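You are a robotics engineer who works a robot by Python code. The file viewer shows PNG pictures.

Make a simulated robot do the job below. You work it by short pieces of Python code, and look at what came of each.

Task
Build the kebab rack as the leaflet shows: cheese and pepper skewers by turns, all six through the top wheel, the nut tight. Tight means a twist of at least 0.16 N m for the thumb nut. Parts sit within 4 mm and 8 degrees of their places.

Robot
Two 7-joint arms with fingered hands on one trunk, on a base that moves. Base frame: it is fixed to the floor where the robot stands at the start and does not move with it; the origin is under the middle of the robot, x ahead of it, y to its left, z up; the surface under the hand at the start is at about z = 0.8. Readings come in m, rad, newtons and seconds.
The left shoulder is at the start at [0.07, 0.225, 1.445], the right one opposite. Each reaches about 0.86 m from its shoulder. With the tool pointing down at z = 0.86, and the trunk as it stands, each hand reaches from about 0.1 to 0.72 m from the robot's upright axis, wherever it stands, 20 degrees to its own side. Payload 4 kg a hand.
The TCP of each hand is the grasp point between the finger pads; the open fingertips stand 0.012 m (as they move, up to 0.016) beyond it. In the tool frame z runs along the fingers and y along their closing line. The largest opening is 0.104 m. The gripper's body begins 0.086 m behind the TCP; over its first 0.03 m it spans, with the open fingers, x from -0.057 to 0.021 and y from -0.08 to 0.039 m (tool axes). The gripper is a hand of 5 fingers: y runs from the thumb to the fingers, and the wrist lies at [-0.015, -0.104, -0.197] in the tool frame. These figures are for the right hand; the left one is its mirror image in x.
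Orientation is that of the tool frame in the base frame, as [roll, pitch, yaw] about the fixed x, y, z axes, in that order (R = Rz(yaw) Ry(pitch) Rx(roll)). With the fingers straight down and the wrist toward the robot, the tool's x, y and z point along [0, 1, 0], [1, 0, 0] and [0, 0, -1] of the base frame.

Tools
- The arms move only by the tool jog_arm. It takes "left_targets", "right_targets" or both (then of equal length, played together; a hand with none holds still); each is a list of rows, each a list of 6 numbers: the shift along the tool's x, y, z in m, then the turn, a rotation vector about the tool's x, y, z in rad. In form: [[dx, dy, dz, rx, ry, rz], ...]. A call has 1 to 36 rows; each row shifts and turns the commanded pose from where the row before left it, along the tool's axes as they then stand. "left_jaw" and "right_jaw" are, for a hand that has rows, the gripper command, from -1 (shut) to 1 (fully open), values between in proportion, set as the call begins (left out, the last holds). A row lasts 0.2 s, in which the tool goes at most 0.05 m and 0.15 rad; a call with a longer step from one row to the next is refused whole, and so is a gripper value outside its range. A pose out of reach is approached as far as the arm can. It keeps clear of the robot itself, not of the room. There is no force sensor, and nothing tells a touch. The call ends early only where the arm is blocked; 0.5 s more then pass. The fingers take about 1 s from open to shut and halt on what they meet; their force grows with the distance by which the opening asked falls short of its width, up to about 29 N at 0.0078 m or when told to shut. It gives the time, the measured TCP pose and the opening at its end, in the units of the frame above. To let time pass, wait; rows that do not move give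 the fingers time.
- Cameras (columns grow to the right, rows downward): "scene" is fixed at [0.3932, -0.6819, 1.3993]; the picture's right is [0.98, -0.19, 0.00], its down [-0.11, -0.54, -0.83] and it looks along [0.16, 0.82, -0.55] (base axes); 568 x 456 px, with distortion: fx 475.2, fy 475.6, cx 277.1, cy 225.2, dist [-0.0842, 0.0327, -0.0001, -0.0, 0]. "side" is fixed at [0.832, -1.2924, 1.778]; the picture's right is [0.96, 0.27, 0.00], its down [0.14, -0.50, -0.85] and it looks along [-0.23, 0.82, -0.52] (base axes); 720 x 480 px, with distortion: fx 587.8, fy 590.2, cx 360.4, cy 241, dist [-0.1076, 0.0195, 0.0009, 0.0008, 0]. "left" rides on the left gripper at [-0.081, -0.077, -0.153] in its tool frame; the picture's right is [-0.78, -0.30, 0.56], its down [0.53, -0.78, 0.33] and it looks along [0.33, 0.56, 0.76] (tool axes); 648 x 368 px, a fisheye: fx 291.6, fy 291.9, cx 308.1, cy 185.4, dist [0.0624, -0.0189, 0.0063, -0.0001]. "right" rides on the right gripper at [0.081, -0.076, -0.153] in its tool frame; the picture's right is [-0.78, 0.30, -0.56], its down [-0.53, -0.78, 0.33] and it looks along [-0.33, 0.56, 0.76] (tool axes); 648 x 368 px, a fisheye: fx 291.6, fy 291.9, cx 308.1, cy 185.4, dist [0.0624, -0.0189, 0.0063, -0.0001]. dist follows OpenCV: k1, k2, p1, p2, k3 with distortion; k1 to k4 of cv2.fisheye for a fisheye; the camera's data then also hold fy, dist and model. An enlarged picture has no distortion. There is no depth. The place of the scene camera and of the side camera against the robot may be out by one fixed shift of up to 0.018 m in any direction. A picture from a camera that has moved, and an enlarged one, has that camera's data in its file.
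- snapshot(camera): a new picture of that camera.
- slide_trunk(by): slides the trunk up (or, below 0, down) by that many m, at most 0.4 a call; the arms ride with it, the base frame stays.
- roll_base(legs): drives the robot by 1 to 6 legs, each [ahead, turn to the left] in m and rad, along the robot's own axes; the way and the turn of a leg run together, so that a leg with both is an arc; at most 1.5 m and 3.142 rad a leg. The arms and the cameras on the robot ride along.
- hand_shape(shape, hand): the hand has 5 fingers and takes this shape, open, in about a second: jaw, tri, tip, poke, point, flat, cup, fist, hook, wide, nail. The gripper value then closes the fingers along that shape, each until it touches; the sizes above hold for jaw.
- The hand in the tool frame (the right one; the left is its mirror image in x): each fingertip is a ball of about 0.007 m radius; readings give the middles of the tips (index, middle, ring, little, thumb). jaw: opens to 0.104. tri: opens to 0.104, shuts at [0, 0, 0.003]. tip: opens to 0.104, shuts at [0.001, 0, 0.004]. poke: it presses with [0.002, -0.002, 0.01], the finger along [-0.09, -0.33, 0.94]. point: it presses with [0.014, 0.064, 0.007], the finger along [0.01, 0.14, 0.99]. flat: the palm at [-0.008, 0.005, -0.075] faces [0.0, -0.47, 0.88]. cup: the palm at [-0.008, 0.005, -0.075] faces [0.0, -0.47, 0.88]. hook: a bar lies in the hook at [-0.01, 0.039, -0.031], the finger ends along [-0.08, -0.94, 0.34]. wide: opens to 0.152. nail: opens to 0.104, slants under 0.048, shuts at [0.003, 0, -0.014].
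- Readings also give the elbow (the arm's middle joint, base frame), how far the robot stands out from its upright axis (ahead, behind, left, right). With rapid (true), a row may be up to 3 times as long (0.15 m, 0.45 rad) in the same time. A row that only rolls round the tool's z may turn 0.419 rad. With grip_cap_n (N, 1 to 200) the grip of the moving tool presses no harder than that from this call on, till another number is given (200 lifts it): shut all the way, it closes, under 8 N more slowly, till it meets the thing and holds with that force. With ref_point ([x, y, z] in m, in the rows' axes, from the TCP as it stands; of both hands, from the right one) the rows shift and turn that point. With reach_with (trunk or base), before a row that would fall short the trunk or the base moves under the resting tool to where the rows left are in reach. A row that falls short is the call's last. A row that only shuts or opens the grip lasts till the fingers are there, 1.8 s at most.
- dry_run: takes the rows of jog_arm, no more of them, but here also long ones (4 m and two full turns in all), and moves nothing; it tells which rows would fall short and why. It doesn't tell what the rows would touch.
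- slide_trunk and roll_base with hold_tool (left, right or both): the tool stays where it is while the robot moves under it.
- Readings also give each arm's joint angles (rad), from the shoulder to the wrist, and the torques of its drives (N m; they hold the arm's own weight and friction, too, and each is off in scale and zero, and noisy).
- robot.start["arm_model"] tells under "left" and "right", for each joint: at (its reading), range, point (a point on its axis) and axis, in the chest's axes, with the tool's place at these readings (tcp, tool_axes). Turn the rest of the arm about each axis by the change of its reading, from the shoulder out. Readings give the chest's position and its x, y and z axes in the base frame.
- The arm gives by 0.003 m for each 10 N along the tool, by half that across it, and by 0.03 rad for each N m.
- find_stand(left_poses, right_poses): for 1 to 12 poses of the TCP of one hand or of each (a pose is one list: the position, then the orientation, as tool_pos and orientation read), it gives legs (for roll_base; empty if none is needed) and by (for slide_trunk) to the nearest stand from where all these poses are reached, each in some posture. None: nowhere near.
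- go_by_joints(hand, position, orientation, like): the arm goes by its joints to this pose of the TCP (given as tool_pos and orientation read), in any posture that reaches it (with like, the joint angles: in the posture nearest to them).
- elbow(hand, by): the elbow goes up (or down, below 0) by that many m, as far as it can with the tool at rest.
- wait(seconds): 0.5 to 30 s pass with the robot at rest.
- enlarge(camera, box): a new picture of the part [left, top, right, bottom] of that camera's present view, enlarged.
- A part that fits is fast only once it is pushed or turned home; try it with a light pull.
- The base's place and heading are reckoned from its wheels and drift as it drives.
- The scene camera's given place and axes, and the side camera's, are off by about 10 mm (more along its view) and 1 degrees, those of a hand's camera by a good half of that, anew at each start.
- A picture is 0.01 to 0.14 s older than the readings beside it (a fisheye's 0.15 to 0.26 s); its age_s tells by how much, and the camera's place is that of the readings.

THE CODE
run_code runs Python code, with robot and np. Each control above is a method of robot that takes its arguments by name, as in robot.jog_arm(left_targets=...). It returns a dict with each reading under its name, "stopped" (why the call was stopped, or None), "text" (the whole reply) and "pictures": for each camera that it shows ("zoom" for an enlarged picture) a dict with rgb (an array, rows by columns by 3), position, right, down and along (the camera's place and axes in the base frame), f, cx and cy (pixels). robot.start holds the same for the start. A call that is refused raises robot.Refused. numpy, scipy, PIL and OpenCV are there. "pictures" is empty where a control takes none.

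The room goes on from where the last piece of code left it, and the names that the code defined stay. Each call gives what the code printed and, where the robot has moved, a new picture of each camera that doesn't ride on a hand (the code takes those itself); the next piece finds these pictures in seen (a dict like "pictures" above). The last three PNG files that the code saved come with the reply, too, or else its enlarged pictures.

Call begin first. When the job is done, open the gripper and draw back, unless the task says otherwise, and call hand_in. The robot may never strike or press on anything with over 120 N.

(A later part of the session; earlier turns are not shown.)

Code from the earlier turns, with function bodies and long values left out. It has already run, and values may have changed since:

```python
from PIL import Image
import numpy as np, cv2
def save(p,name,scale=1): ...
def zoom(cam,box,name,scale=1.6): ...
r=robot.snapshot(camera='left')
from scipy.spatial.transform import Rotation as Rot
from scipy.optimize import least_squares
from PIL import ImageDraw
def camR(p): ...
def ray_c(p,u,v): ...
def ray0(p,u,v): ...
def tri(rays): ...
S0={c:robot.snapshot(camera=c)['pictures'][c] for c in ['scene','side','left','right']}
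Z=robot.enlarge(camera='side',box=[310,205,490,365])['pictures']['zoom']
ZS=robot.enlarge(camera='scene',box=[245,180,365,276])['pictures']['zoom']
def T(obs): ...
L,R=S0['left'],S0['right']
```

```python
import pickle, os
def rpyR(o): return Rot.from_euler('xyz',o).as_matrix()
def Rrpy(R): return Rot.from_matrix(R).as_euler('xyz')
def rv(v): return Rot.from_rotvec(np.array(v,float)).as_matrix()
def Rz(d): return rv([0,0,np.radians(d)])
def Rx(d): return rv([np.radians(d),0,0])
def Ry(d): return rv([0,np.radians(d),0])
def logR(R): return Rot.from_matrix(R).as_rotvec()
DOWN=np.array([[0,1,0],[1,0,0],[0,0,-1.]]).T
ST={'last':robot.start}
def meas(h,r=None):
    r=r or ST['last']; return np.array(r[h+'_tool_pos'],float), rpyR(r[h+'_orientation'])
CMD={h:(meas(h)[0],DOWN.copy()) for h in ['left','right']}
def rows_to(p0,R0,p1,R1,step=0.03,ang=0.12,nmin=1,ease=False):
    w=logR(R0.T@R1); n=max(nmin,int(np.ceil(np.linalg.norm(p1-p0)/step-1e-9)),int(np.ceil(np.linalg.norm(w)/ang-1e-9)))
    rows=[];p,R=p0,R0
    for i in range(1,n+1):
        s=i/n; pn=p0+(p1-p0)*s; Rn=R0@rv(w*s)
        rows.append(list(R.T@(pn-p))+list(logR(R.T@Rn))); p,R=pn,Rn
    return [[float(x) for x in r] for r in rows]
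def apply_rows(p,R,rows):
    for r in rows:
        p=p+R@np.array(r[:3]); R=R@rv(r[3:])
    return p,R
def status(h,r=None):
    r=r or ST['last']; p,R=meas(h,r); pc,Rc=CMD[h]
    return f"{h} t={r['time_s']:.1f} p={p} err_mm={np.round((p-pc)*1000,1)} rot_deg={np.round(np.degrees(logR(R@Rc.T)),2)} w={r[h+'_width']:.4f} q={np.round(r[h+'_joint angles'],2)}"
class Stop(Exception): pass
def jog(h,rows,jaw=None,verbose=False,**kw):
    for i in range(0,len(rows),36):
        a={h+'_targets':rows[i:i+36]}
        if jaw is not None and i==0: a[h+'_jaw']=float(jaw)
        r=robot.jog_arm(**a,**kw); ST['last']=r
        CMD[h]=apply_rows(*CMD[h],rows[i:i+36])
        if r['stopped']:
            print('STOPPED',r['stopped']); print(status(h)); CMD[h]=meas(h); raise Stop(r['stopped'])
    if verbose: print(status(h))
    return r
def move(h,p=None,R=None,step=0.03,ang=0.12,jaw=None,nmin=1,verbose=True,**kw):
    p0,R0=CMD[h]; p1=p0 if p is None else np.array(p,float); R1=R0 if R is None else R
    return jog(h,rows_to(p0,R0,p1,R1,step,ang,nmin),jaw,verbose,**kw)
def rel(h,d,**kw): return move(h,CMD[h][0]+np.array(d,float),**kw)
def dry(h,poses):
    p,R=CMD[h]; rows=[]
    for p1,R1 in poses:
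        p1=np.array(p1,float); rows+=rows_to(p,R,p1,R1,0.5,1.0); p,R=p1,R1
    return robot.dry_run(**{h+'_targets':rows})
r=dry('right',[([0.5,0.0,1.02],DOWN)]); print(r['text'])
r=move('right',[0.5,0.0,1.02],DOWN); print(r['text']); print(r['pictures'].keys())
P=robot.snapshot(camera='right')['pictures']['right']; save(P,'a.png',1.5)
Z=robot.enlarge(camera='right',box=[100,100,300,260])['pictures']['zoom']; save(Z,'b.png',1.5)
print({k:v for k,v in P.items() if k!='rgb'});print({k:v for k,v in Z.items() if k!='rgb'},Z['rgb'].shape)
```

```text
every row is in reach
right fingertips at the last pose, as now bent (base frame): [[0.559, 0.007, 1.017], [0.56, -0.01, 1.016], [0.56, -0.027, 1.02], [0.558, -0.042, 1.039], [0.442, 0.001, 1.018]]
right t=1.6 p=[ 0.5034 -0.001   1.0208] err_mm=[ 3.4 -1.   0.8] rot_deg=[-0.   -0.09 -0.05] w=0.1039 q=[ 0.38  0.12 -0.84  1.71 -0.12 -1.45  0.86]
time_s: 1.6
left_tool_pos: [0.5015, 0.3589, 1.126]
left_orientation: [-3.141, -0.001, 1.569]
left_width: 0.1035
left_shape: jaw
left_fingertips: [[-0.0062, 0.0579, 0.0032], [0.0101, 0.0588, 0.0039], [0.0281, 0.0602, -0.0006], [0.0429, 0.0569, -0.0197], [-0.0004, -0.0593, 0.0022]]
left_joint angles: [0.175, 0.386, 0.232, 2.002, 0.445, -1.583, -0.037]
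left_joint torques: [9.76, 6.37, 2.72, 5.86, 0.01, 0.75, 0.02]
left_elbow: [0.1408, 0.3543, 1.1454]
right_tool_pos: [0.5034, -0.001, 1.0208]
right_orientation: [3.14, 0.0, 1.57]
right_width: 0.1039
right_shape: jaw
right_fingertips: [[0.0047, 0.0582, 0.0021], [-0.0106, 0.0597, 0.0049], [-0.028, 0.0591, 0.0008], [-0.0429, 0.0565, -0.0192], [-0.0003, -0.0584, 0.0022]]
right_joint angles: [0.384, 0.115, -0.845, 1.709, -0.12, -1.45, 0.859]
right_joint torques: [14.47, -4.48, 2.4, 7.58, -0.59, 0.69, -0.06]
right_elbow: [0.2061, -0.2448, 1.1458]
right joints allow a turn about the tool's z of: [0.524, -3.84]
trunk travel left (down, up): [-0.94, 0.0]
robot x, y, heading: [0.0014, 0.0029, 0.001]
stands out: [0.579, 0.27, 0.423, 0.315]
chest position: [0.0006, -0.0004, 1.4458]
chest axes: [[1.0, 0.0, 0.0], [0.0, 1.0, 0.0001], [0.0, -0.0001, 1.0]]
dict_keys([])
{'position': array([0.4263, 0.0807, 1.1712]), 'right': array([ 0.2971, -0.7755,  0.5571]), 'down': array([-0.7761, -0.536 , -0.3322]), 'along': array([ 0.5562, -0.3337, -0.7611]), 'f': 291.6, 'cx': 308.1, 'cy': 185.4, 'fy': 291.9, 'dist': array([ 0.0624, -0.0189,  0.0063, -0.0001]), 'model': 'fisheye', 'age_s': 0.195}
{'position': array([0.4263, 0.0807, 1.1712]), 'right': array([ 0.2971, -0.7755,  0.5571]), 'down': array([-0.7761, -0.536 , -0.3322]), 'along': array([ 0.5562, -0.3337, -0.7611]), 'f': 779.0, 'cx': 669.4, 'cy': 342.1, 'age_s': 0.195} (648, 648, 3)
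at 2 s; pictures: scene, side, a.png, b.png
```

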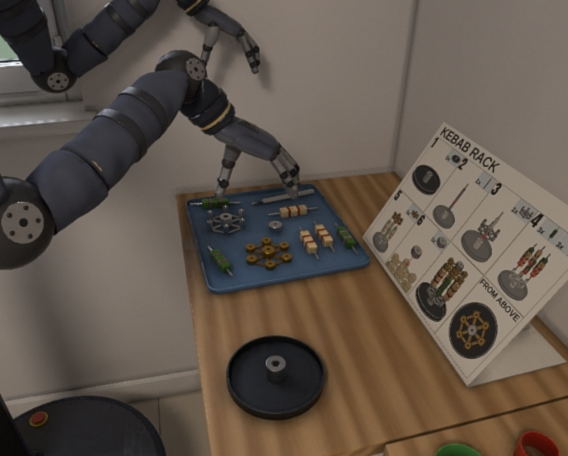

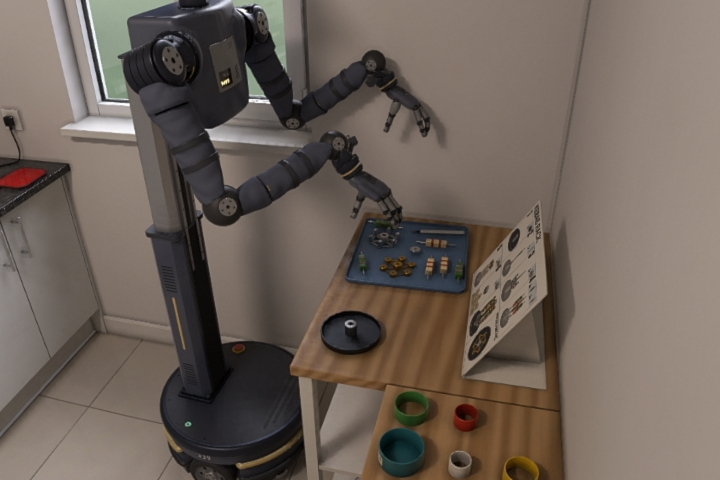

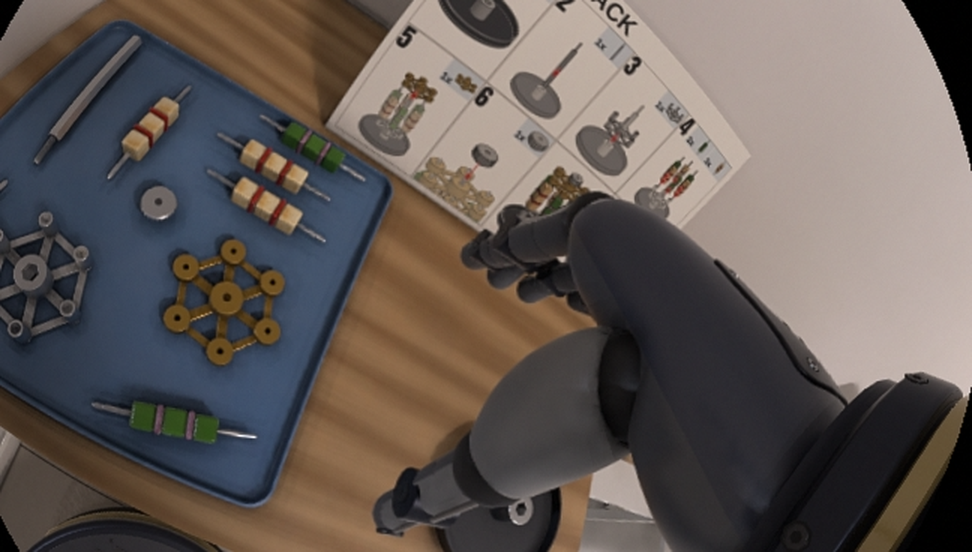

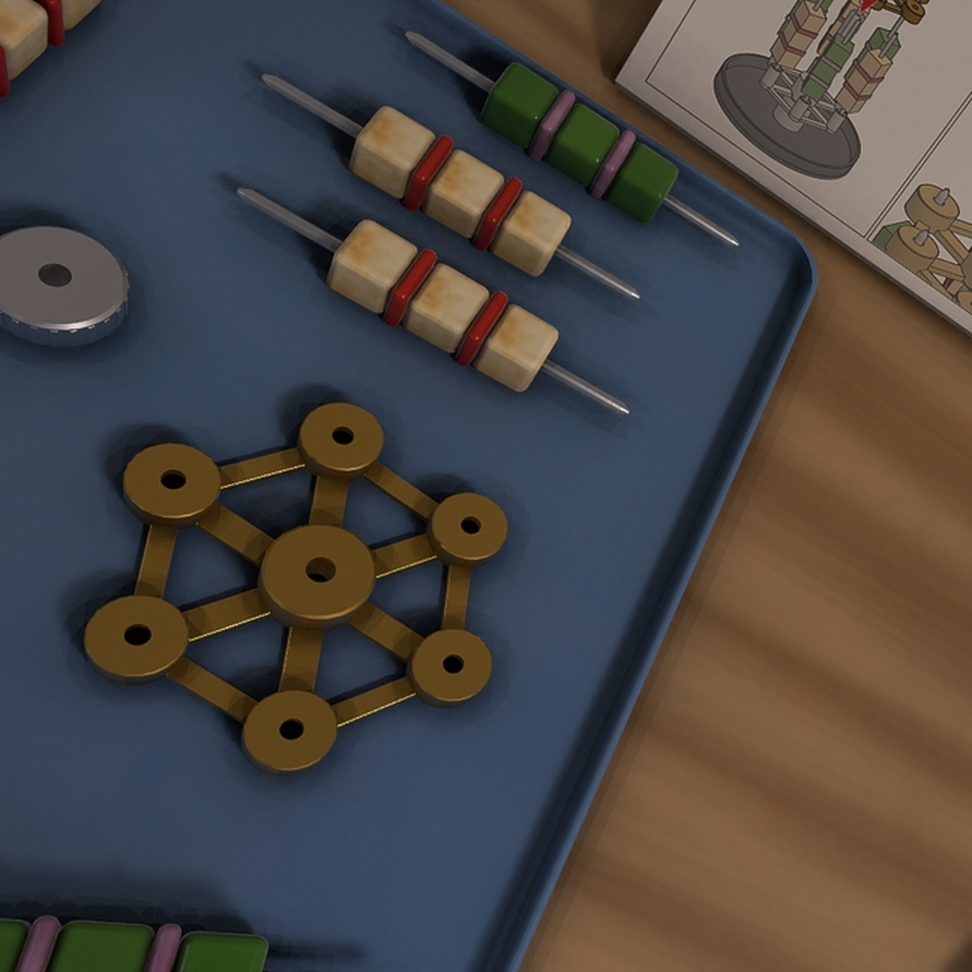

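```python
def wait(s=0.5):
    r=robot.wait(seconds=s); ST['last']=r; return r
for i in range(3):
    wait(0.5); print(status('right')); print('  ',ST['last']['chest position'], robot.snapshot(camera='right')['pictures']['right']['position'])
for d in [[0,0,0.01],[0,0,-0.01],[0.01,0,0],[-0.01,0,0],[0,0.01,0],[0,-0.01,0]]:
    rel('right',d); wait(0.5); print('   ',status('right'))
print(robot.snapshot(camera='right').keys())
```

```text
right t=2.1 p=[ 0.5028 -0.0014  1.0205] err_mm=[ 2.8 -1.4  0.5] rot_deg=[ 0.06 -0.09 -0.05] w=0.1039 q=[ 0.38  0.12 -0.84  1.71 -0.12 -1.45  0.86]
   [0.0007, 0.0003, 1.4458] [0.4247 0.0803 1.1726]
right t=2.6 p=[ 0.5027 -0.0014  1.0206] err_mm=[ 2.7 -1.4  0.6] rot_deg=[ 0.06 -0.09 -0.05] w=0.1039 q=[ 0.38  0.12 -0.84  1.71 -0.12 -1.45  0.86]
   [0.0007, 0.0002, 1.4458] [0.4247 0.0802 1.1726]
right t=3.1 p=[ 0.5027 -0.0017  1.0205] err_mm=[ 2.7 -1.7  0.5] rot_deg=[ 0.06 -0.09 -0.05] w=0.1039 q=[ 0.38  0.12 -0.84  1.71 -0.12 -1.45  0.86]
   [0.0007, -0.0001, 1.4458] [0.4247 0.0799 1.1726]
right t=3.8 p=[ 0.501  -0.0002  1.0297] err_mm=[ 1.  -0.2 -0.3] rot_deg=[ 0.06 -0.09 -0.05] w=0.1039 q=[ 0.39  0.11 -0.84  1.73 -0.12 -1.48  0.85]
    right t=4.3 p=[ 0.5012 -0.0004  1.0297] err_mm=[ 1.2 -0.4 -0.3] rot_deg=[ 0.06 -0.09 -0.05] w=0.1039 q=[ 0.39  0.11 -0.84  1.73 -0.12 -1.48  0.85]
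right t=4.9 p=[ 0.5019 -0.0002  1.0191] err_mm=[ 1.9 -0.2 -0.9] rot_deg=[ 0.06 -0.09 -0.05] w=0.1039 q=[ 0.38  0.11 -0.84  1.71 -0.13 -1.45  0.86]
    right t=5.4 p=[0.5018 0.     1.0191] err_mm=[ 1.8  0.  -0.9] rot_deg=[ 0.06 -0.09 -0.05] w=0.1039 q=[ 0.38  0.11 -0.84  1.71 -0.13 -1.45  0.86]
right t=5.9 p=[0.5114 0.0007 1.019 ] err_mm=[ 1.4  0.7 -1. ] rot_deg=[ 0.06  0.03 -0.05] w=0.1039 q=[ 0.4   0.1  -0.83  1.68 -0.11 -1.44  0.85]
    right t=6.4 p=[0.5112 0.0006 1.0195] err_mm=[ 1.2  0.6 -0.5] rot_deg=[ 0.06 -0.09 -0.05] w=0.1039 q=[ 0.4   0.1  -0.83  1.68 -0.12 -1.44  0.85]
right t=7.1 p=[0.5017 0.0005 1.0197] err_mm=[ 1.7  0.5 -0.3] rot_deg=[ 0.06 -0.15 -0.05] w=0.1039 q=[ 0.39  0.12 -0.85  1.71 -0.12 -1.45  0.87]
    right t=7.6 p=[0.5012 0.0007 1.0194] err_mm=[ 1.2  0.7 -0.6] rot_deg=[ 0.06 -0.09 -0.05] w=0.1039 q=[ 0.39  0.12 -0.85  1.71 -0.12 -1.45  0.87]
right t=8.3 p=[0.4996 0.0102 1.019 ] err_mm=[-0.4  0.2 -1. ] rot_deg=[ 0.06 -0.09 -0.05] w=0.1039 q=[ 0.39  0.09 -0.87  1.69 -0.13 -1.45  0.88]
    right t=8.8 p=[0.4996 0.0101 1.0189] err_mm=[-0.4  0.1 -1.1] rot_deg=[ 0.06 -0.09 -0.05] w=0.1039 q=[ 0.39  0.09 -0.86  1.69 -0.13 -1.45  0.88]
right t=9.5 p=[0.5006 0.0009 1.0181] err_mm=[ 0.6  0.9 -1.9] rot_deg=[ 0.06 -0.09 -0.05] w=0.1039 q=[ 0.38  0.12 -0.85  1.71 -0.12 -1.45  0.87]
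    right t=10.0 p=[0.5005 0.0013 1.0178] err_mm=[ 0.5  1.3 -2.2] rot_deg=[ 0.06 -0.09 -0.05] w=0.1039 q=[ 0.38  0.12 -0.85  1.71 -0.12 -1.45  0.87]
dict_keys(['stopped', 'text', 'taken', 'pictures'])
at 10 s; pictures: scene, side
```

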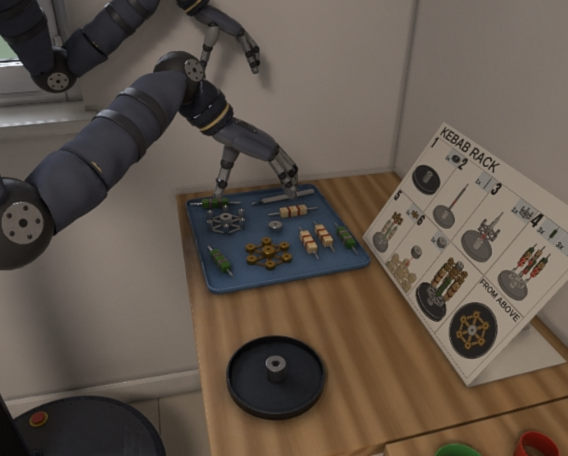

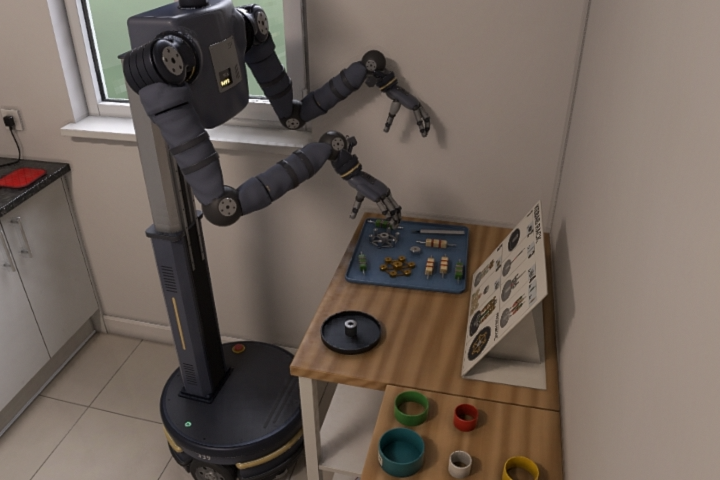

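```python
def proj_c(p,Xc):
    Xc=np.atleast_2d(Xc).astype(float); f=p['f']; fy=p.get('fy',f)
    if p.get('model')=='fisheye':
        r=np.hypot(Xc[:,0],Xc[:,1]); th=np.arctan2(r,Xc[:,2]); k=p['dist']
        td=th*(1+k[0]*th**2+k[1]*th**4+k[2]*th**6+k[3]*th**8); s=td/np.maximum(r,1e-12)
        x,y=Xc[:,0]*s,Xc[:,1]*s
    else:
        x,y=Xc[:,0]/Xc[:,2],Xc[:,1]/Xc[:,2]
        if 'dist' in p:
            k1,k2,p1,p2,k3=p['dist']; r2=x*x+y*y; s=1+k1*r2+k2*r2**2+k3*r2**3
            x,y=x*s+2*p1*x*y+p2*(r2+2*x*x), y*s+p1*(r2+2*y*y)+2*p2*x*y
    return np.stack([f*x+p['cx'],fy*y+p['cy']],1)
CAL={c:np.zeros(6) for c in ['scene','side','left','right']}   # corrections in the camera's own frame
def pose(p):
    if 'pose' in p: return p['pose']
    c=CAL[p['cam']]; R=camR(p); return np.array(p['position'],float)+R@c[:3], R@rv(c[3:])
def proj(p,X):
    o,R=pose(p); return proj_c(p,(np.atleast_2d(X)-o)@R)
def ray(p,u,v):
    o,R=pose(p); return o,R@ray_c(p,u,v)
def hitz(p,u,v,z):
    o,d=ray(p,u,v); return o+d*(z-o[2])/d[2]
def tag(p,cam):
    p=dict(p); p['cam']=cam
    if cam in CMD:
        p['cmd']=(CMD[cam][0].copy(),CMD[cam][1].copy()); p['meas']=meas(cam); p['q']=np.array(ST['last'][cam+'_joint angles']); p['chest']=np.array(ST['last']['chest position'])
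    return p
def snap(cam): return tag(robot.snapshot(camera=cam)['pictures'][cam],cam)
SIZE={'scene':(568,456),'side':(720,480),'left':(648,368),'right':(648,368)}
def zbox(cam,box): return tag(robot.enlarge(camera=cam,box=[int(round(b)) for b in box])['pictures']['zoom'],cam)
def look(cam,X,rad,base=None):
    "enlarged picture round point X, half width rad in m"
    base=base or snap(cam); X=np.array(X,float); u,v=proj(base,X)[0]; o,_=pose(base)
    h=max(rad/np.linalg.norm(X-o)*base['f'],12); W,H=SIZE[cam]
    if not(0<u<W and 0<v<H): return None
    hv=h*H/W if cam in('scene','side') else h
    return zbox(cam,[max(0,u-h),max(0,v-hv),min(W,u+h),min(H,v+hv)])
Z=tag(Z,'right')
G0=[(320,570),(343,436),(470,525),(453,664),(291,729),(137,635),(173,480)]
GP=np.array([hitz(Z,u/1.5,v/1.5,0.8166 if i==0 else 0.812) for i,(u,v) in enumerate(G0)])
NUT=hitz(Z,55/1.5,275/1.5,0.816)
print(GP,NUT)
CV=[]
def grab(h):
    wait(0.5); b=snap(h); d={'base':b,'z':[]}
    for X,rad in [(GP[0],0.07),(NUT,0.04),([0.492,-0.2073,0.8363],0.04),([0.4715,0.2418,0.825],0.07)]:
        d['z'].append(look(h,X,rad,b))
    CV.append(d); return d
grab('right')
poses=[([0.52,0.06,0.94],DOWN),([0.50,0.08,0.93],Rz(30)@DOWN),([0.56,0.10,0.96],Rz(60)@DOWN),([0.56,0.12,0.92],Rz(90)@DOWN),
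([0.52,0.05,0.95],Rx(30)@Rz(45)@DOWN),([0.50,0.02,0.93],Rx(35)@DOWN),([0.48,0.06,0.95],Ry(-20)@DOWN),([0.55,0.08,0.95],Ry(20)@Rz(15)@DOWN),([0.52,0.0,0.93],Rz(-15)@DOWN)]
print(dry('right',poses)['text'])
```

```text
[[0.537  0.111  0.8166]
 [0.576  0.1285 0.812 ]
 [0.5717 0.0861 0.812 ]
 [0.5327 0.0682 0.812 ]
 [0.4978 0.0932 0.812 ]
 [0.502  0.1359 0.812 ]
 [0.5411 0.1536 0.812 ]] [0.5729 0.2064 0.816 ]
right hand would fall short: row 4 (row 4: the arm is stretched; short by 0.006 m and 0.07 rad; another posture of the arm reaches the last pose; with reach_with the robot looks for a place from which the rows are in reach)
right fingertips at the last pose, as now bent (base frame): [[0.578, -0.009, 0.927], [0.575, -0.025, 0.926], [0.571, -0.042, 0.93], [0.565, -0.056, 0.949], [0.464, 0.016, 0.928]]
at 10 s; pictures: scene, side, 048_zoom.png, 049_zoom.png, 050_zoom.png
```

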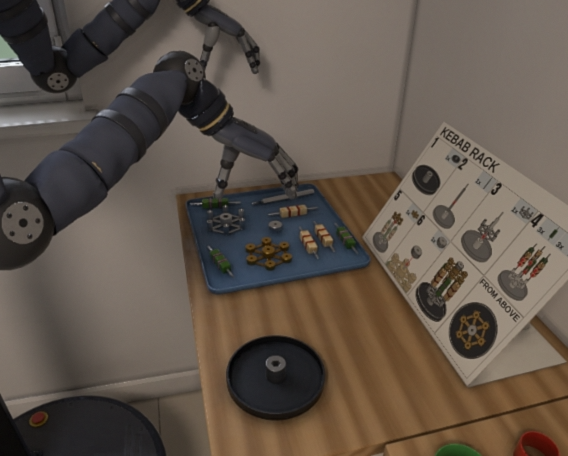

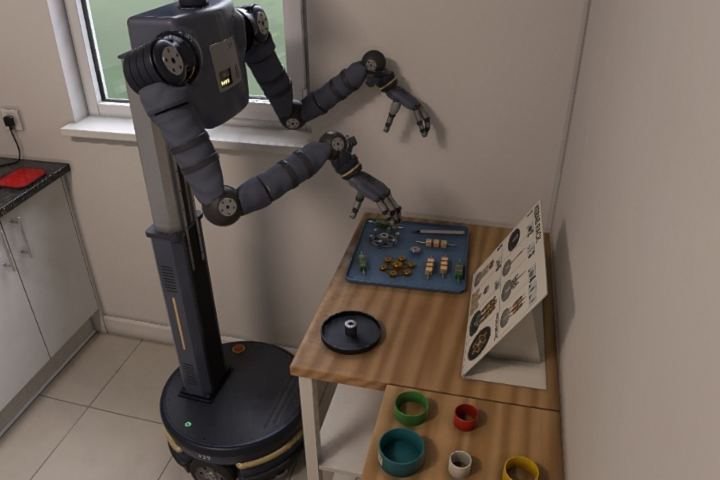

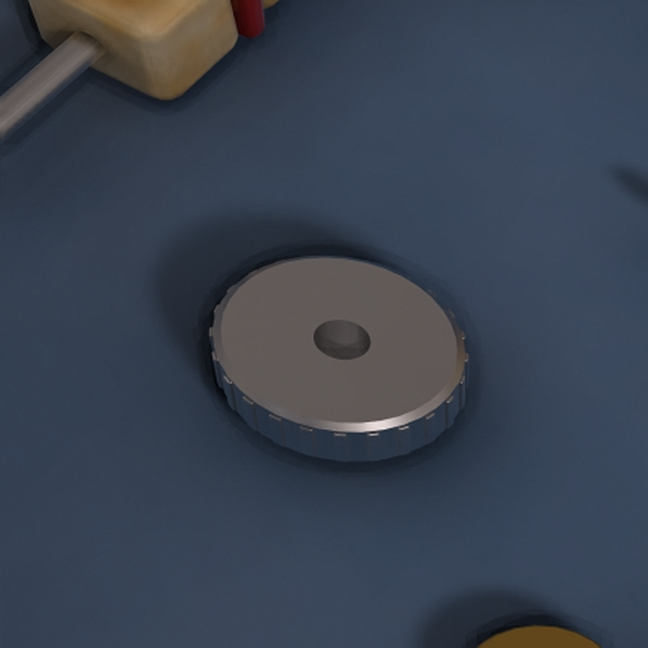

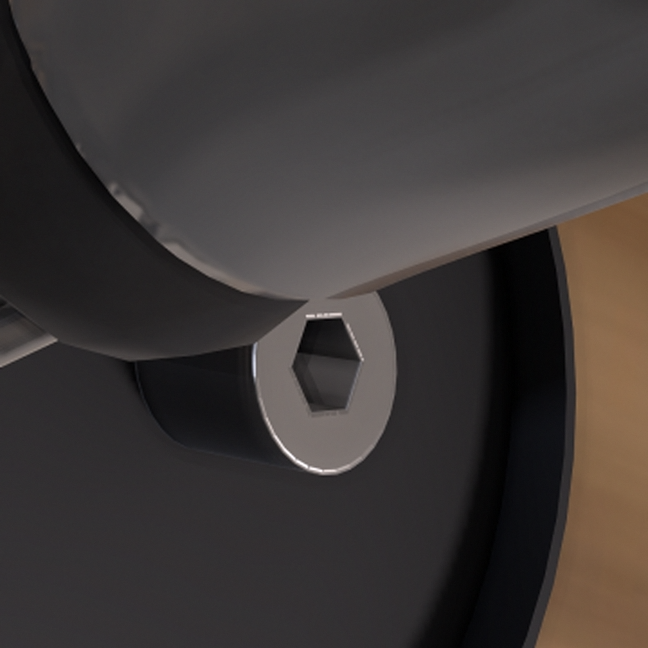

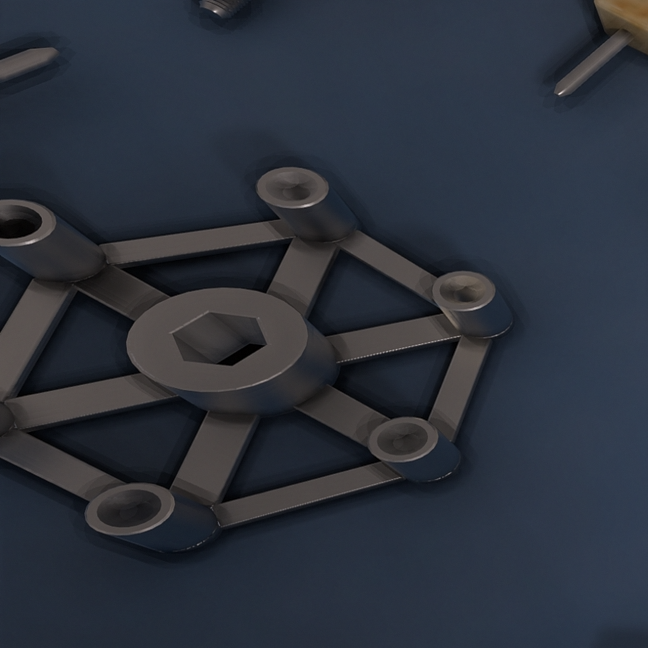

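```python
def mosaic(ps,name,w=320,cols=3):
    ims=[]
    for p in ps:
        if p is None: im=Image.new('RGB',(w,w))
        else:
            im=p if isinstance(p,Image.Image) else Image.fromarray(np.asarray(p['rgb']).astype('uint8'))
            s=w/max(im.size); im=im.resize((int(im.width*s),int(im.height*s)),Image.LANCZOS)
        ims.append(im)
    h=max(i.height for i in ims); rows=(len(ims)+cols-1)//cols
    M=Image.new('RGB',(w*min(cols,len(ims)),h*rows))
    for i,im in enumerate(ims): M.paste(im,((i%cols)*w,(i//cols)*h))
    M.save(name)
poses[3]=([0.50,0.10,0.94],Rz(90)@DOWN)
print(dry('right',poses)['text'])
for p,R_ in poses:
    move('right',p,R_,verbose=False); grab('right'); print(status('right'))
mosaic([d['z'][0] for d in CV],'a.png',260,5)
```

```text
every row is in reach
right fingertips at the last pose, as now bent (base frame): [[0.578, -0.008, 0.927], [0.575, -0.025, 0.926], [0.571, -0.042, 0.93], [0.565, -0.056, 0.949], [0.464, 0.016, 0.928]]
right t=12.3 p=[0.5193 0.0594 0.9405] err_mm=[-0.7 -0.6  0.5] rot_deg=[ 0.06 -0.09 -0.05] w=0.1039 q=[ 0.45 -0.02 -0.98  1.3  -0.18 -1.21  1.03]
right t=14.2 p=[0.4997 0.0811 0.9284] err_mm=[-0.3  1.1 -1.6] rot_deg=[-0.12 -0.24 -0.25] w=0.1039 q=[ 0.52  0.09 -1.1   1.33  0.14 -0.95  0.61]
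right t=16.3 p=[0.5609 0.0995 0.9586] err_mm=[ 0.9 -0.5 -1.4] rot_deg=[-0.05  0.1  -0.11] w=0.1039 q=[ 0.82  0.04 -1.19  1.    0.92 -0.77 -0.25]
right t=18.1 p=[0.5015 0.1003 0.939 ] err_mm=[ 1.5  0.3 -1. ] rot_deg=[-0.03 -0.29 -0.03] w=0.1039 q=[ 0.79  0.05 -1.21  0.96  1.29 -0.9  -0.94]
right t=20.9 p=[0.5217 0.0494 0.9496] err_mm=[ 1.7 -0.6 -0.4] rot_deg=[-0.05 -0.14  0.16] w=0.1039 q=[ 0.46  0.3  -0.92  1.24  1.39 -0.44 -0.56]
right t=23.2 p=[0.4996 0.0204 0.9306] err_mm=[-0.4  0.4  0.6] rot_deg=[-0.22  0.12  0.38] w=0.1039 q=[ 0.12  0.13 -0.55  1.47  0.33 -0.67  0.66]
right t=25.3 p=[0.4808 0.0613 0.9491] err_mm=[ 0.8  1.3 -0.9] rot_deg=[ 0.   -0.14  0.13] w=0.1039 q=[ 0.12 -0.04 -0.9   1.46 -0.82 -1.02  1.16]
right t=27.7 p=[0.5515 0.0806 0.9495] err_mm=[ 1.5  0.6 -0.5] rot_deg=[ 0.05 -0.13  0.13] w=0.1039 q=[ 0.78 -0.1  -1.02  0.88  0.5  -1.14  0.6 ]
right t=29.8 p=[0.521  0.0013 0.9294] err_mm=[ 1.   1.3 -0.6] rot_deg=[-0.02  0.16 -0.06] w=0.1039 q=[ 0.57  0.13 -1.18  1.34 -0.07 -1.35  1.41]
at 30 s; pictures: scene, side, a.png
```

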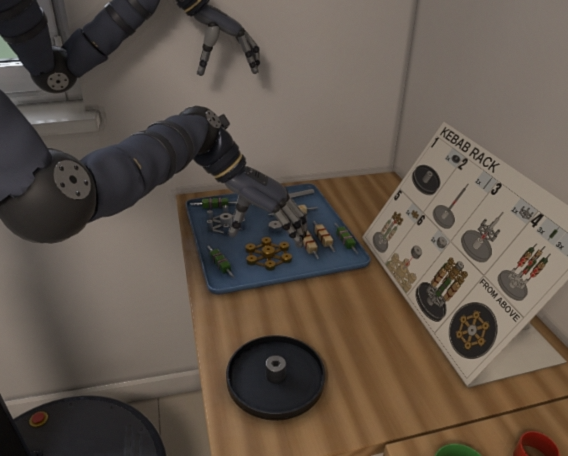

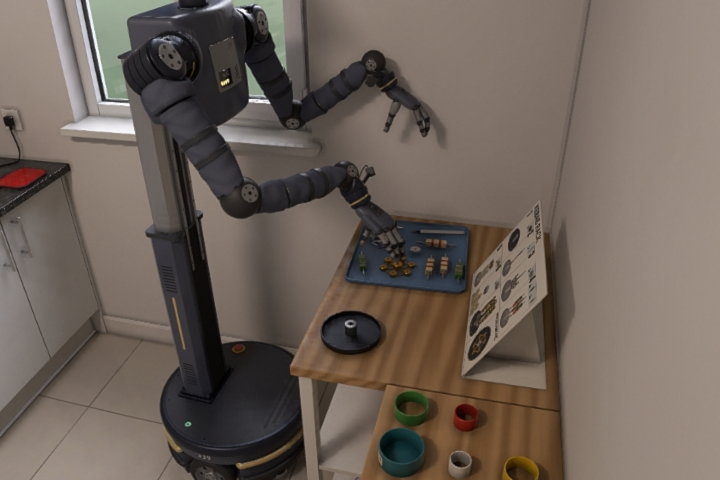

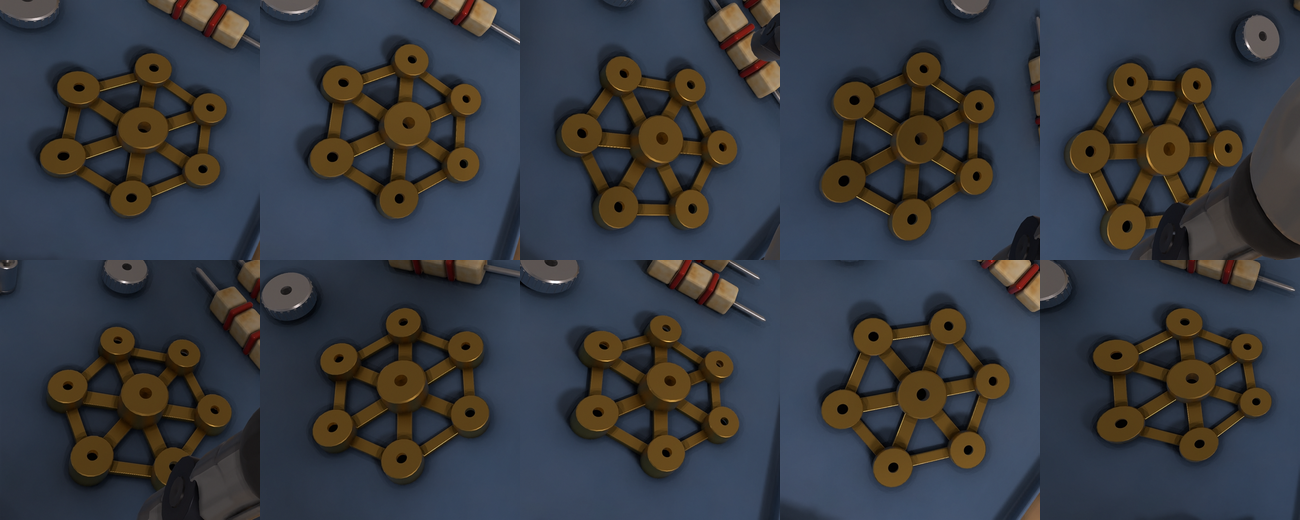

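```python
from scipy.ndimage import map_coordinates, gaussian_filter
def samp(img,uv):
    uv=np.asarray(uv); sh=uv.shape[:-1]; uv=uv.reshape(-1,2)
    if img.ndim==2: return map_coordinates(img,[uv[:,1],uv[:,0]],order=1,mode='nearest').reshape(sh)
    return np.stack([map_coordinates(img[...,c],[uv[:,1],uv[:,0]],order=1,mode='nearest') for c in range(3)],-1).reshape(sh+(3,))
def circ(X,r,n=48,R=np.eye(3)):
    a=np.arange(n)*2*np.pi/n; return np.array(X)+r*np.stack([np.cos(a),np.sin(a),0*a],1)@R.T
def coarse(p,Xs,rin,rout,rng=0.012):
    g=gaussian_filter(p['rgb'].astype(float)[...,0],1.0)
    ins=np.concatenate([proj(p,circ(X,rin*0.6,8)) for X in Xs]); outs=np.concatenate([proj(p,circ(X,rout,12)) for X in Xs])
    px=p['f']/np.linalg.norm(Xs[0]-pose(p)[0]); m=rng*px; st=max(1,0.0005*px)
    s=np.arange(-m,m,st); D=np.stack(np.meshgrid(s,s),-1).reshape(-1,1,2)
    so=samp(g,outs[None]+D); sc=so.mean(1)-samp(g,ins[None]+D).mean(1)-0.5*so.std(1)
    return D[np.argmax(sc),0]
def hole(p,X,r,rout,sh=np.zeros(2),thr=0.12,R=np.eye(3)):
    img=gaussian_filter(p['rgb'].astype(float),(0.8,0.8,0)); c0=proj(p,X)[0]; c=c0+sh; E=proj(p,circ(X,r,48,R))-c0; sc=1
    for it in range(4):
        s=np.linspace(rout/r,0.3,90); P_=c+E[:,None,:]*s[None,:,None]; V=samp(img,P_)
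        top=np.median(V[:,:10].reshape(-1,3),0); D=np.linalg.norm(V-top,axis=2)/np.linalg.norm(top)
        ed=[];idx=[]
        for i in range(48):
            k=np.where(D[i]>thr)[0]
            if len(k) and k[0]>0:
                k=k[0]; mx=D[i,k:k+10].max(); k2=np.where(D[i]>mx/2)[0][0]
                if k2==0: continue
                t=(mx/2-D[i,k2-1])/(D[i,k2]-D[i,k2-1]); ed.append(s[k2-1]+t*(s[k2]-s[k2-1])); idx.append(i)
        if len(idx)<24: return None
        pts=c+E[idx]*np.array(ed)[:,None]; A=np.linalg.lstsq(circ([0,0,0],1)[:,:2],E,rcond=None)[0]; Ai=np.linalg.inv(A)
        o=least_squares(lambda x:np.linalg.norm((pts-x[:2])@Ai,axis=1)-x[2],[*c,1],loss='cauchy',f_scale=0.04)
        c=o.x[:2]; sc=o.x[2]; res=np.abs(o.fun)
    if np.mean(res<0.08)*len(idx)<30: return None
    H,W=img.shape[:2]
    if not(5<c[0]<W-5 and 5<c[1]<H-5): return None
    return c,sc*r
def draw(p,pts=(),lines=(),col=(255,0,0),scale=1,im=None,r=3):
    if im is None:
        im=Image.fromarray(np.asarray(p['rgb']).astype('uint8'))
        if scale!=1: im=im.resize((int(im.width*scale),int(im.height*scale)),Image.LANCZOS)
    d=ImageDraw.Draw(im); f=lambda q:((q[0]+.5)*scale-.5,(q[1]+.5)*scale-.5)
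    for q in pts:
        u,v=f(q); d.line([u-r,v,u+r,v],fill=col); d.line([u,v-r,u,v+r],fill=col)
    for l in lines: d.line([f(q) for q in l],fill=col)
    return im
OBS=[]  # (view index, picture, point id, uv)
def detect(i,d):
    p=d['z'][0]; out=[]
    if p is not None:
        sh=coarse(p,GP,0.0024,0.006)
        for k,X in enumerate(GP):
            h=hole(p,X,0.0033 if k==0 else 0.0024,0.007,sh)
            if h is not None: out.append((i,p,k,h[0],h[1]))
    p=d['z'][1]
    if p is not None:
        sh=coarse(p,[NUT],0.003,0.008); h=hole(p,NUT,0.003,0.008,sh,thr=0.07)
        if h is not None: out.append((i,p,7,h[0],h[1]))
    return out
for i,d in enumerate(CV):
    o=detect(i,d); OBS+=o; print(i,[(x[2],round(x[4]*1000,2)) for x in o])
mosaic([draw(d['z'][0],[o[3] for o in OBS if o[1] is d['z'][0]],r=8) for d in CV[:10]],'a.png',260,5)
```

```text
0 [(0, np.float64(3.65)), (1, np.float64(2.81)), (2, np.float64(2.8)), (3, np.float64(2.8)), (4, np.float64(2.76)), (5, np.float64(2.79)), (6, np.float64(2.81)), (7, np.float64(3.5))]
1 [(0, np.float64(3.62)), (1, np.float64(2.78)), (2, np.float64(2.78)), (3, np.float64(2.79)), (4, np.float64(2.75)), (5, np.float64(2.75)), (6, np.float64(2.78)), (7, np.float64(3.47))]
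2 [(0, np.float64(3.68)), (1, np.float64(2.82)), (2, np.float64(2.81)), (3, np.float64(2.82)), (4, np.float64(2.83)), (5, np.float64(2.83)), (6, np.float64(2.82)), (7, np.float64(3.51))]
3 [(7, np.float64(3.57))]
4 []
5 [(0, np.float64(3.75)), (1, np.float64(2.88)), (2, np.float64(2.86)), (4, np.float64(2.9)), (5, np.float64(2.89)), (6, np.float64(2.87)), (7, np.float64(3.55))]
6 [(0, np.float64(3.7)), (1, np.float64(2.84)), (2, np.float64(2.83)), (3, np.float64(2.84)), (4, np.float64(2.85)), (5, np.float64(2.85)), (6, np.float64(2.84)), (7, np.float64(3.52))]
7 [(0, np.float64(3.59)), (1, np.float64(2.79)), (2, np.float64(2.78)), (3, np.float64(2.77)), (4, np.float64(2.77)), (5, np.float64(2.77)), (6, np.float64(2.76)), (7, np.float64(3.44))]
8 [(0, np.float64(3.67)), (1, np.float64(2.79)), (2, np.float64(2.78)), (3, np.float64(2.81)), (4, np.float64(2.79)), (5, np.float64(2.8)), (6, np.float64(2.77)), (7, np.float64(3.5))]
9 [(0, np.float64(3.68)), (1, np.float64(2.82)), (2, np.float64(2.8)), (3, np.float64(2.81)), (4, np.float64(2.78)), (5, np.float64(2.8)), (6, np.float64(2.83)), (7, np.float64(3.55))]
at 30 s; pictures: a.png
```

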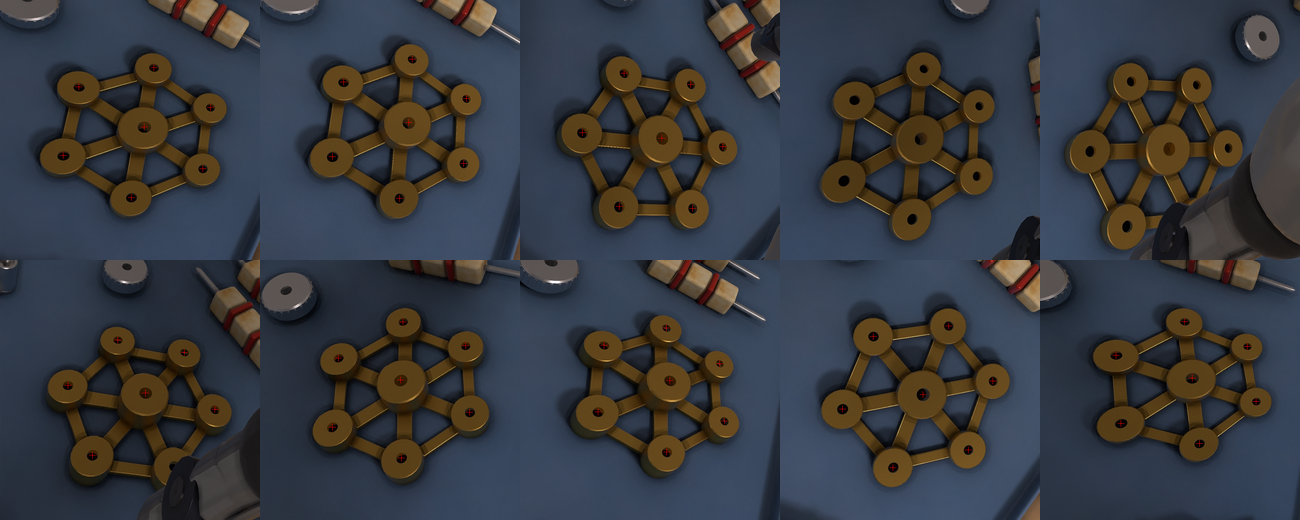

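```python
# nominal mount from picture/measured orientation
def mount(h):
    Rs=[(d['base']['meas'][1].T@camR(d['base'])) for d in CV if d['base']['cam']==h]
    ts=[d['base']['meas'][1].T@(d['base']['position']-d['base']['meas'][0]) for d in CV if d['base']['cam']==h]
    print(np.mean(ts,0),np.std(ts,0)); return np.mean(ts,0),Rot.from_matrix(Rs).mean().as_matrix()
MT={'right':mount('right')}; MT['right']=(np.array([0.081,-0.076,-0.153]),MT['right'][1])
def base_pose(p,mode):
    if mode=='pic': return np.array(p['position'],float),camR(p)
    t,Rm=MT[p['cam']]; pp,RR=p[mode]; return pp+RR@t,RR@Rm
def ba(mode):
    X0=np.vstack([GP,NUT])
    def res(x):
        c=x[:6]; X=x[6:].reshape(-1,3); out=[]
        for i,p,k,uv,_ in OBS:
            o,R=base_pose(p,mode); o=o+R@c[:3]; R=R@rv(c[3:]); Xc=(X[k]-o)@R
            d=ray_c(p,*uv); out+=list(np.cross(d,Xc)*1000)
        return np.array(out+list(c[:3]/0.01*0.3)+list(c[3:]/0.02*0.3))
    o=least_squares(res,np.r_[np.zeros(6),X0.ravel()]); r=o.fun[:-6].reshape(-1,3)
    print(mode,'rms mm',np.sqrt((r**2).sum(1).mean()),'c',o.x[:6]); 
    print([round(float(np.sqrt((r[[j for j,b in enumerate(OBS) if b[0]==i]]**2).sum(1).mean())),2) for i in sorted(set(b[0] for b in OBS))])
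    return o.x
for m in ['cmd','meas','pic']: x=ba(m); print(x[6:].reshape(-1,3)[[0,1,4,7]])
CAL['right']=x[:6]; GP=x[6:].reshape(-1,3)[:7]; NUT=x[6:].reshape(-1,3)[7]
OBS=[]
for i,d in enumerate(CV): OBS+=detect(i,d)
print(len(OBS))
for m in ['cmd','meas','pic']: x=ba(m); print(x[6:].reshape(-1,3)[[0,1,4,7]])
Image.new('RGB',(8,8)).save('a.png')
```

```text
[ 0.0812 -0.0766 -0.1527] [0.0007 0.0008 0.0008]
cmd rms mm 0.8999128472252002 c [ 0.0075  0.0006  0.0144  0.0023 -0.0053 -0.0048]
[0.45, 1.38, 0.81, 1.56, 0.64, 0.6, 1.03, 1.18, 0.48]
[[0.542  0.1    0.8219]
 [0.5797 0.1175 0.8166]
 [0.5043 0.0826 0.8174]
 [0.5763 0.1924 0.821 ]]
meas rms mm 0.5703633429189912 c [ 0.0067 -0.0027  0.0127  0.0021 -0.0039 -0.0113]
[0.43, 1.04, 0.44, 0.61, 0.5, 0.33, 0.31, 0.72, 0.4]
[[0.5448 0.1026 0.8201]
 [0.5826 0.1204 0.815 ]
 [0.5067 0.0848 0.8152]
 [0.5782 0.1958 0.8197]]
pic rms mm 0.6899339936809386 c [ 0.005   0.0008  0.0134  0.0117  0.0057 -0.0046]
[0.45, 0.91, 0.79, 1.27, 0.88, 0.44, 0.73, 0.69, 0.27]
[[0.5441 0.1014 0.822 ]
 [0.5817 0.1188 0.8173]
 [0.5065 0.084  0.8169]
 [0.5775 0.1934 0.8225]]
78
cmd rms mm 0.9085708931426446 c [ 0.0065 -0.0013  0.0119  0.0019 -0.0016 -0.0074]
[0.27, 1.3, 0.64, 0.86, 0.26, 0.88, 1.03, 1.01, 1.46, 0.42]
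[[0.5431 0.1013 0.8214]
 [0.5811 0.1189 0.8161]
 [0.5049 0.0837 0.8167]
 [0.577  0.1943 0.8208]]
meas rms mm 0.5325064003908008 c [ 0.0067 -0.0026  0.0128  0.0018 -0.0035 -0.0103]
[0.51, 1.01, 0.45, 0.35, 0.2, 0.47, 0.37, 0.34, 0.72, 0.39]
[[0.5448 0.1024 0.8202]
 [0.5827 0.1202 0.8151]
 [0.5067 0.0847 0.8153]
 [0.5783 0.1956 0.8197]]
pic rms mm 0.7197350507204017 c [ 0.0039  0.0011  0.0125  0.0126  0.0069 -0.0061]
[0.43, 0.89, 0.74, 0.67, 0.54, 1.23, 0.32, 0.75, 0.8, 0.46]
[[0.5435 0.102  0.8215]
 [0.5812 0.1195 0.8168]
 [0.5058 0.0846 0.8163]
 [0.5768 0.194  0.8221]]
at 30 s; pictures: a.png
```

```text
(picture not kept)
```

```python
AM=robot.start['arm_model']
def fk(h,q,chest=np.array([0,0,1.4455]),full=False):
    m=AM[h]; R=np.eye(3); t=np.zeros(3); pts=[];axs=[]
    for i in range(7):
        a=np.array(m['axis'][i]); a=a/np.linalg.norm(a); c=np.array(m['point'][i])
        pts.append(R@c+t+chest); axs.append(R@a)
        Ri=rv(a*(q[i]-m['at'][i])); t=R@(c-Ri@c)+t; R=R@Ri
    p=R@np.array(m['tcp'])+t+chest; Rt=R@np.array(m['tool_axes']).T
    return (p,Rt,np.array(pts),np.array(axs)) if full else (p,Rt)
for d in CV:
    b=d['base']; p,R_=fk('right',b['q'],b['chest']); print(np.round((p-b['meas'][0])*1000,1),np.round(np.degrees(logR(R_@b['meas'][1].T)),2), np.round((b['meas'][0]-b['cmd'][0])*1000,1), np.round((b['position']-base_pose(b,'meas')[0])*1000,1))
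L=tag(S0['left'],'left'); Sc=tag(S0['scene'],'scene'); Si=tag(S0['side'],'side')
for n,uv in [('far left corner',(603,233)),('near left',(845,733)),('mid wall',(720,470)),('leaflet L',(910,178)),('leaflet foot',(806,92)),('tray FL',(716,360)),('tray NL',(915,685)),('tray NR',(1273,395)),('tray FR',(998,134))]:
    print(n,hitz(L,uv[0]/2,uv[1]/2,0.80))
for n,uv in [('leaf R',(468,387)),('leaf L',(362,241)),('table NL',(178,194)),('table edge',(212,455))]: print(n,hitz(Sc,*uv,0.80))
print('leaf top L',tri([ray(Sc,444,122),ray(Si,541,202)]))
print('sill',tri([ray(Sc,100,120),ray(Si,322,148)]))
Image.new('RGB',(8,8)).save('a.png')
```

```text
[-1.3 -0.2  1.3] [-0.03  0.05  0.08] [ 1.   0.6 -1.3] [-1.5  0.8  0.4]
[-1.7 -0.3  0.7] [-0.1   0.11  0.11] [-0.7 -0.6  0.5] [ 0.8  0.9 -0.9]
[ 0.  -0.9 -1.2] [ 0.02  0.01 -0.01] [-0.3  1.1 -1.6] [-1.  -0.4  0.5]
[ 0.4 -0.2 -0.3] [ 0.01 -0.08 -0.08] [ 0.9 -0.5 -1.4] [-1.  1. -0.]
[ 0.1  0.1 -1. ] [-0.06  0.14  0.02] [ 1.5  0.3 -1. ] [-0.7  0.1  1. ]
[-0.4  0.8 -0.9] [0.06 0.01 0.01] [ 1.7 -0.6 -0.4] [-0.2 -0.4 -1.9]
[-0.9 -0.9  0.3] [ 0.08 -0.01 -0.05] [-0.4  0.4  0.6] [-1.3  0.7 -0.1]
[1.  0.9 1.1] [ 0.02  0.02 -0.12] [ 0.8  1.3 -0.9] [ 0.3 -0.6 -0.7]
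[ 2.3 -0.2  1.4] [-0.17 -0.15  0.02] [ 1.5  0.6 -0.5] [-1.7 -0.9 -1.2]
[ 1.2 -0.6 -0.6] [ 0.03 -0.14 -0.03] [ 1.   1.3 -0.6] [-1.1 -0.2  0.1]
far left corner [0.9643 0.4387 0.8   ]
near left [0.369  0.4166 0.8   ]
mid wall [0.6184 0.427  0.8   ]
leaflet L [0.7676 0.1273 0.8   ]
leaflet foot [0.9517 0.1395 0.8   ]
tray FL [0.7192 0.385  0.8   ]
tray NL [0.3823 0.352  0.8   ]
tray NR [ 0.4176 -0.0007  0.8   ]
tray FR [0.7516 0.0281 0.8   ]
leaf R [ 0.7683 -0.2919  0.8   ]
leaf L [0.7382 0.1066 0.8   ]
table NL [0.3498 0.3931 0.8   ]
table edge [ 0.3758 -0.3232  0.8   ]
leaf top L (array([0.9208, 0.1765, 1.0392]), [np.float64(0.005586359664975505), np.float64(0.005586359664975749)])
sill (array([0.1668, 0.5508, 0.958 ]), [np.float64(0.0043291076592653), np.float64(0.004329107659264996)])
at 30 s; pictures: a.png
```

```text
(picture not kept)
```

```python
for uv in [(196,393),(100,400)]: print('scene floor',hitz(Sc,*uv,0.0))
for uv in [(110,333),(160,342)]: print('side floor',hitz(Si,*uv,0.0))
# vertical corner line
def az(p,uv):
    o,d=ray(p,*uv); d=d.copy(); d[2]=0; o=o.copy(); o[2]=0; return o,d/np.linalg.norm(d)
rs=[az(Sc,(410,60)),az(L,(220,58)),az(Si,(576,120))]
A=np.zeros((2,2));b=np.zeros(2)
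for o,d in rs:
    P_=np.eye(2)-np.outer(d[:2],d[:2]);A+=P_;b+=P_@o[:2]
print(np.linalg.solve(A,b))
a=zbox('side',[230,60,470,260]); b=zbox('scene',[0,0,300,240]); mosaic([a,b],'a.png',640,2)
```

```text
scene floor [0.3179 0.3987 0.    ]
scene floor [-0.0137  0.429   0.    ]
side floor [-0.8632  0.3759  0.    ]
side floor [-0.5991  0.3907  0.    ]
[0.9868 0.4682]
at 30 s; pictures: a.png
```

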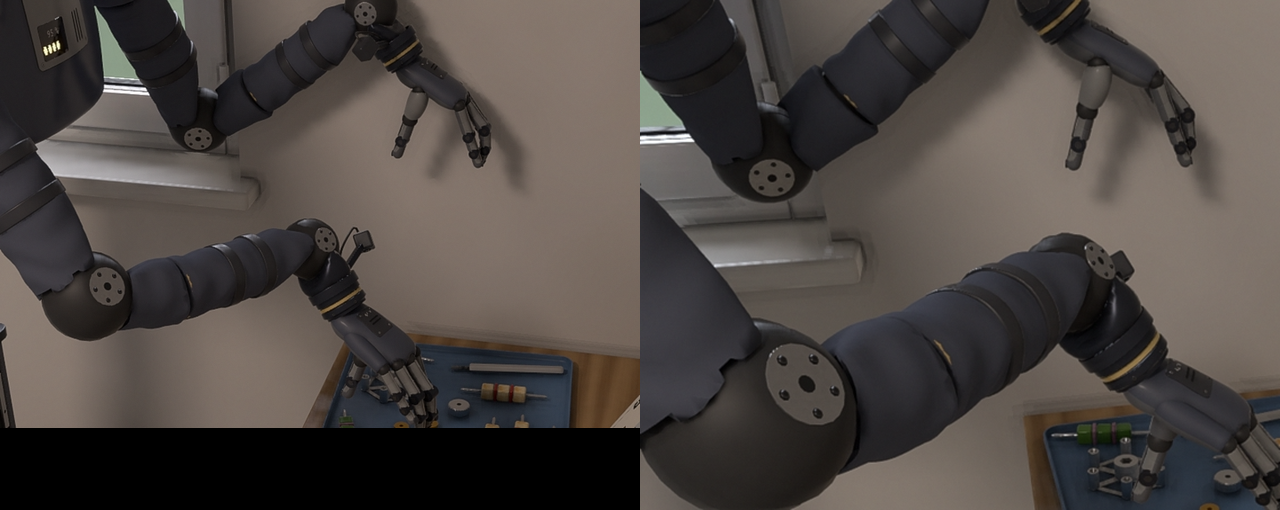

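```python
def blank(): Image.new('RGB',(8,8)).save('a.png')
def elb(h): r=ST['last']; return f"elbow {r[h+'_elbow']} out {r['stands out']}"
move('right',[0.50,-0.17,0.98],DOWN); grab('right')
for y in [0.35,0.335,0.31,0.27,0.22]:
    move('left',[0.505,y,1.126],step=0.015); print(elb('left'))
    if ST['last']['stands out'][2]>0.426: break
blank()
```

```text
right t=31.5 p=[ 0.5005 -0.169   0.9802] err_mm=[0.5 1.  0.2] rot_deg=[-0.06 -0.15 -0.05] w=0.1039 q=[ 0.53  0.72 -1.11  1.82  0.21 -1.13  1.13]
left t=32.7 p=[0.5055 0.3483 1.128 ] err_mm=[ 0.5 -1.7  2. ] rot_deg=[ 0.06  0.03 -0.1 ] w=0.1035 q=[ 0.19  0.38  0.21  2.    0.43 -1.59 -0.02]
elbow [0.1472, 0.3478, 1.1486] out [0.582, 0.27, 0.417, 0.504]
left t=33.4 p=[0.5046 0.3324 1.126 ] err_mm=[-0.4 -2.6  0. ] rot_deg=[ 0.17  0.03 -0.1 ] w=0.1035 q=[ 0.18  0.35  0.17  2.02  0.39 -1.6   0.01]
elbow [0.1452, 0.3409, 1.1444] out [0.581, 0.27, 0.405, 0.505]
left t=34.2 p=[0.5047 0.3086 1.1251] err_mm=[-0.3 -1.4 -0.9] rot_deg=[ 0.06  0.03 -0.1 ] w=0.1035 q=[ 0.19  0.32  0.12  2.05  0.34 -1.61  0.05]
elbow [0.1491, 0.3302, 1.1436] out [0.581, 0.27, 0.392, 0.504]
left t=35.1 p=[0.5044 0.269  1.1259] err_mm=[-0.6 -1.  -0.1] rot_deg=[ 0.17  0.03 -0.1 ] w=0.1035 q=[ 0.2   0.27  0.03  2.09  0.25 -1.63  0.11]
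elbow [0.1531, 0.312, 1.1378] out [0.581, 0.27, 0.373, 0.505]
left t=36.5 p=[0.5041 0.2194 1.1257] err_mm=[-0.9 -0.6 -0.3] rot_deg=[ 0.06  0.03 -0.1 ] w=0.1035 q=[ 0.23  0.24 -0.12  2.1   0.17 -1.66  0.23]
elbow [0.1615, 0.3014, 1.1389] out [0.581, 0.27, 0.362, 0.505]
at 37 s; pictures: scene, side, a.png
```

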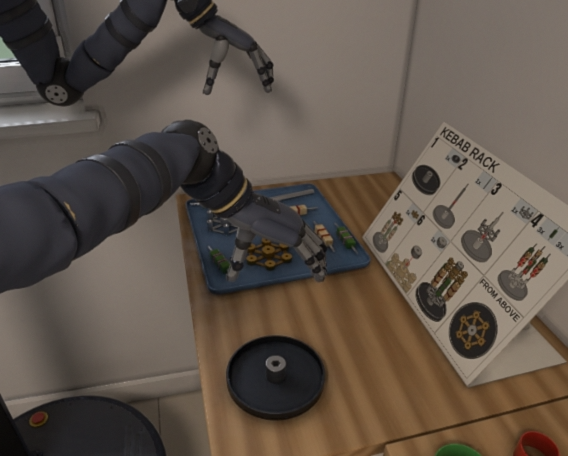

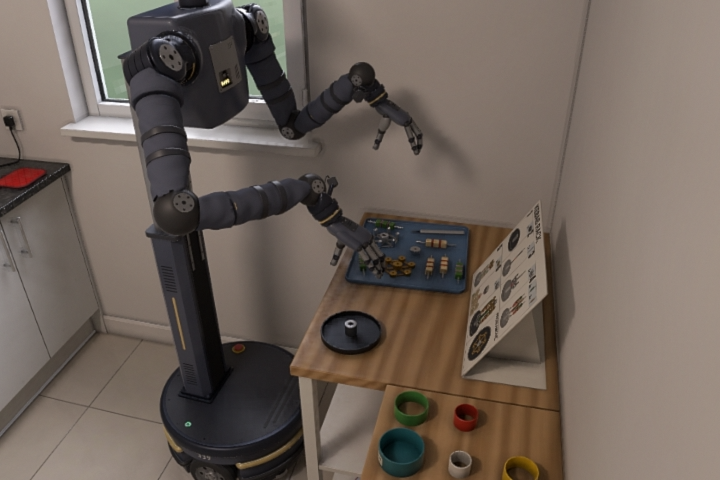

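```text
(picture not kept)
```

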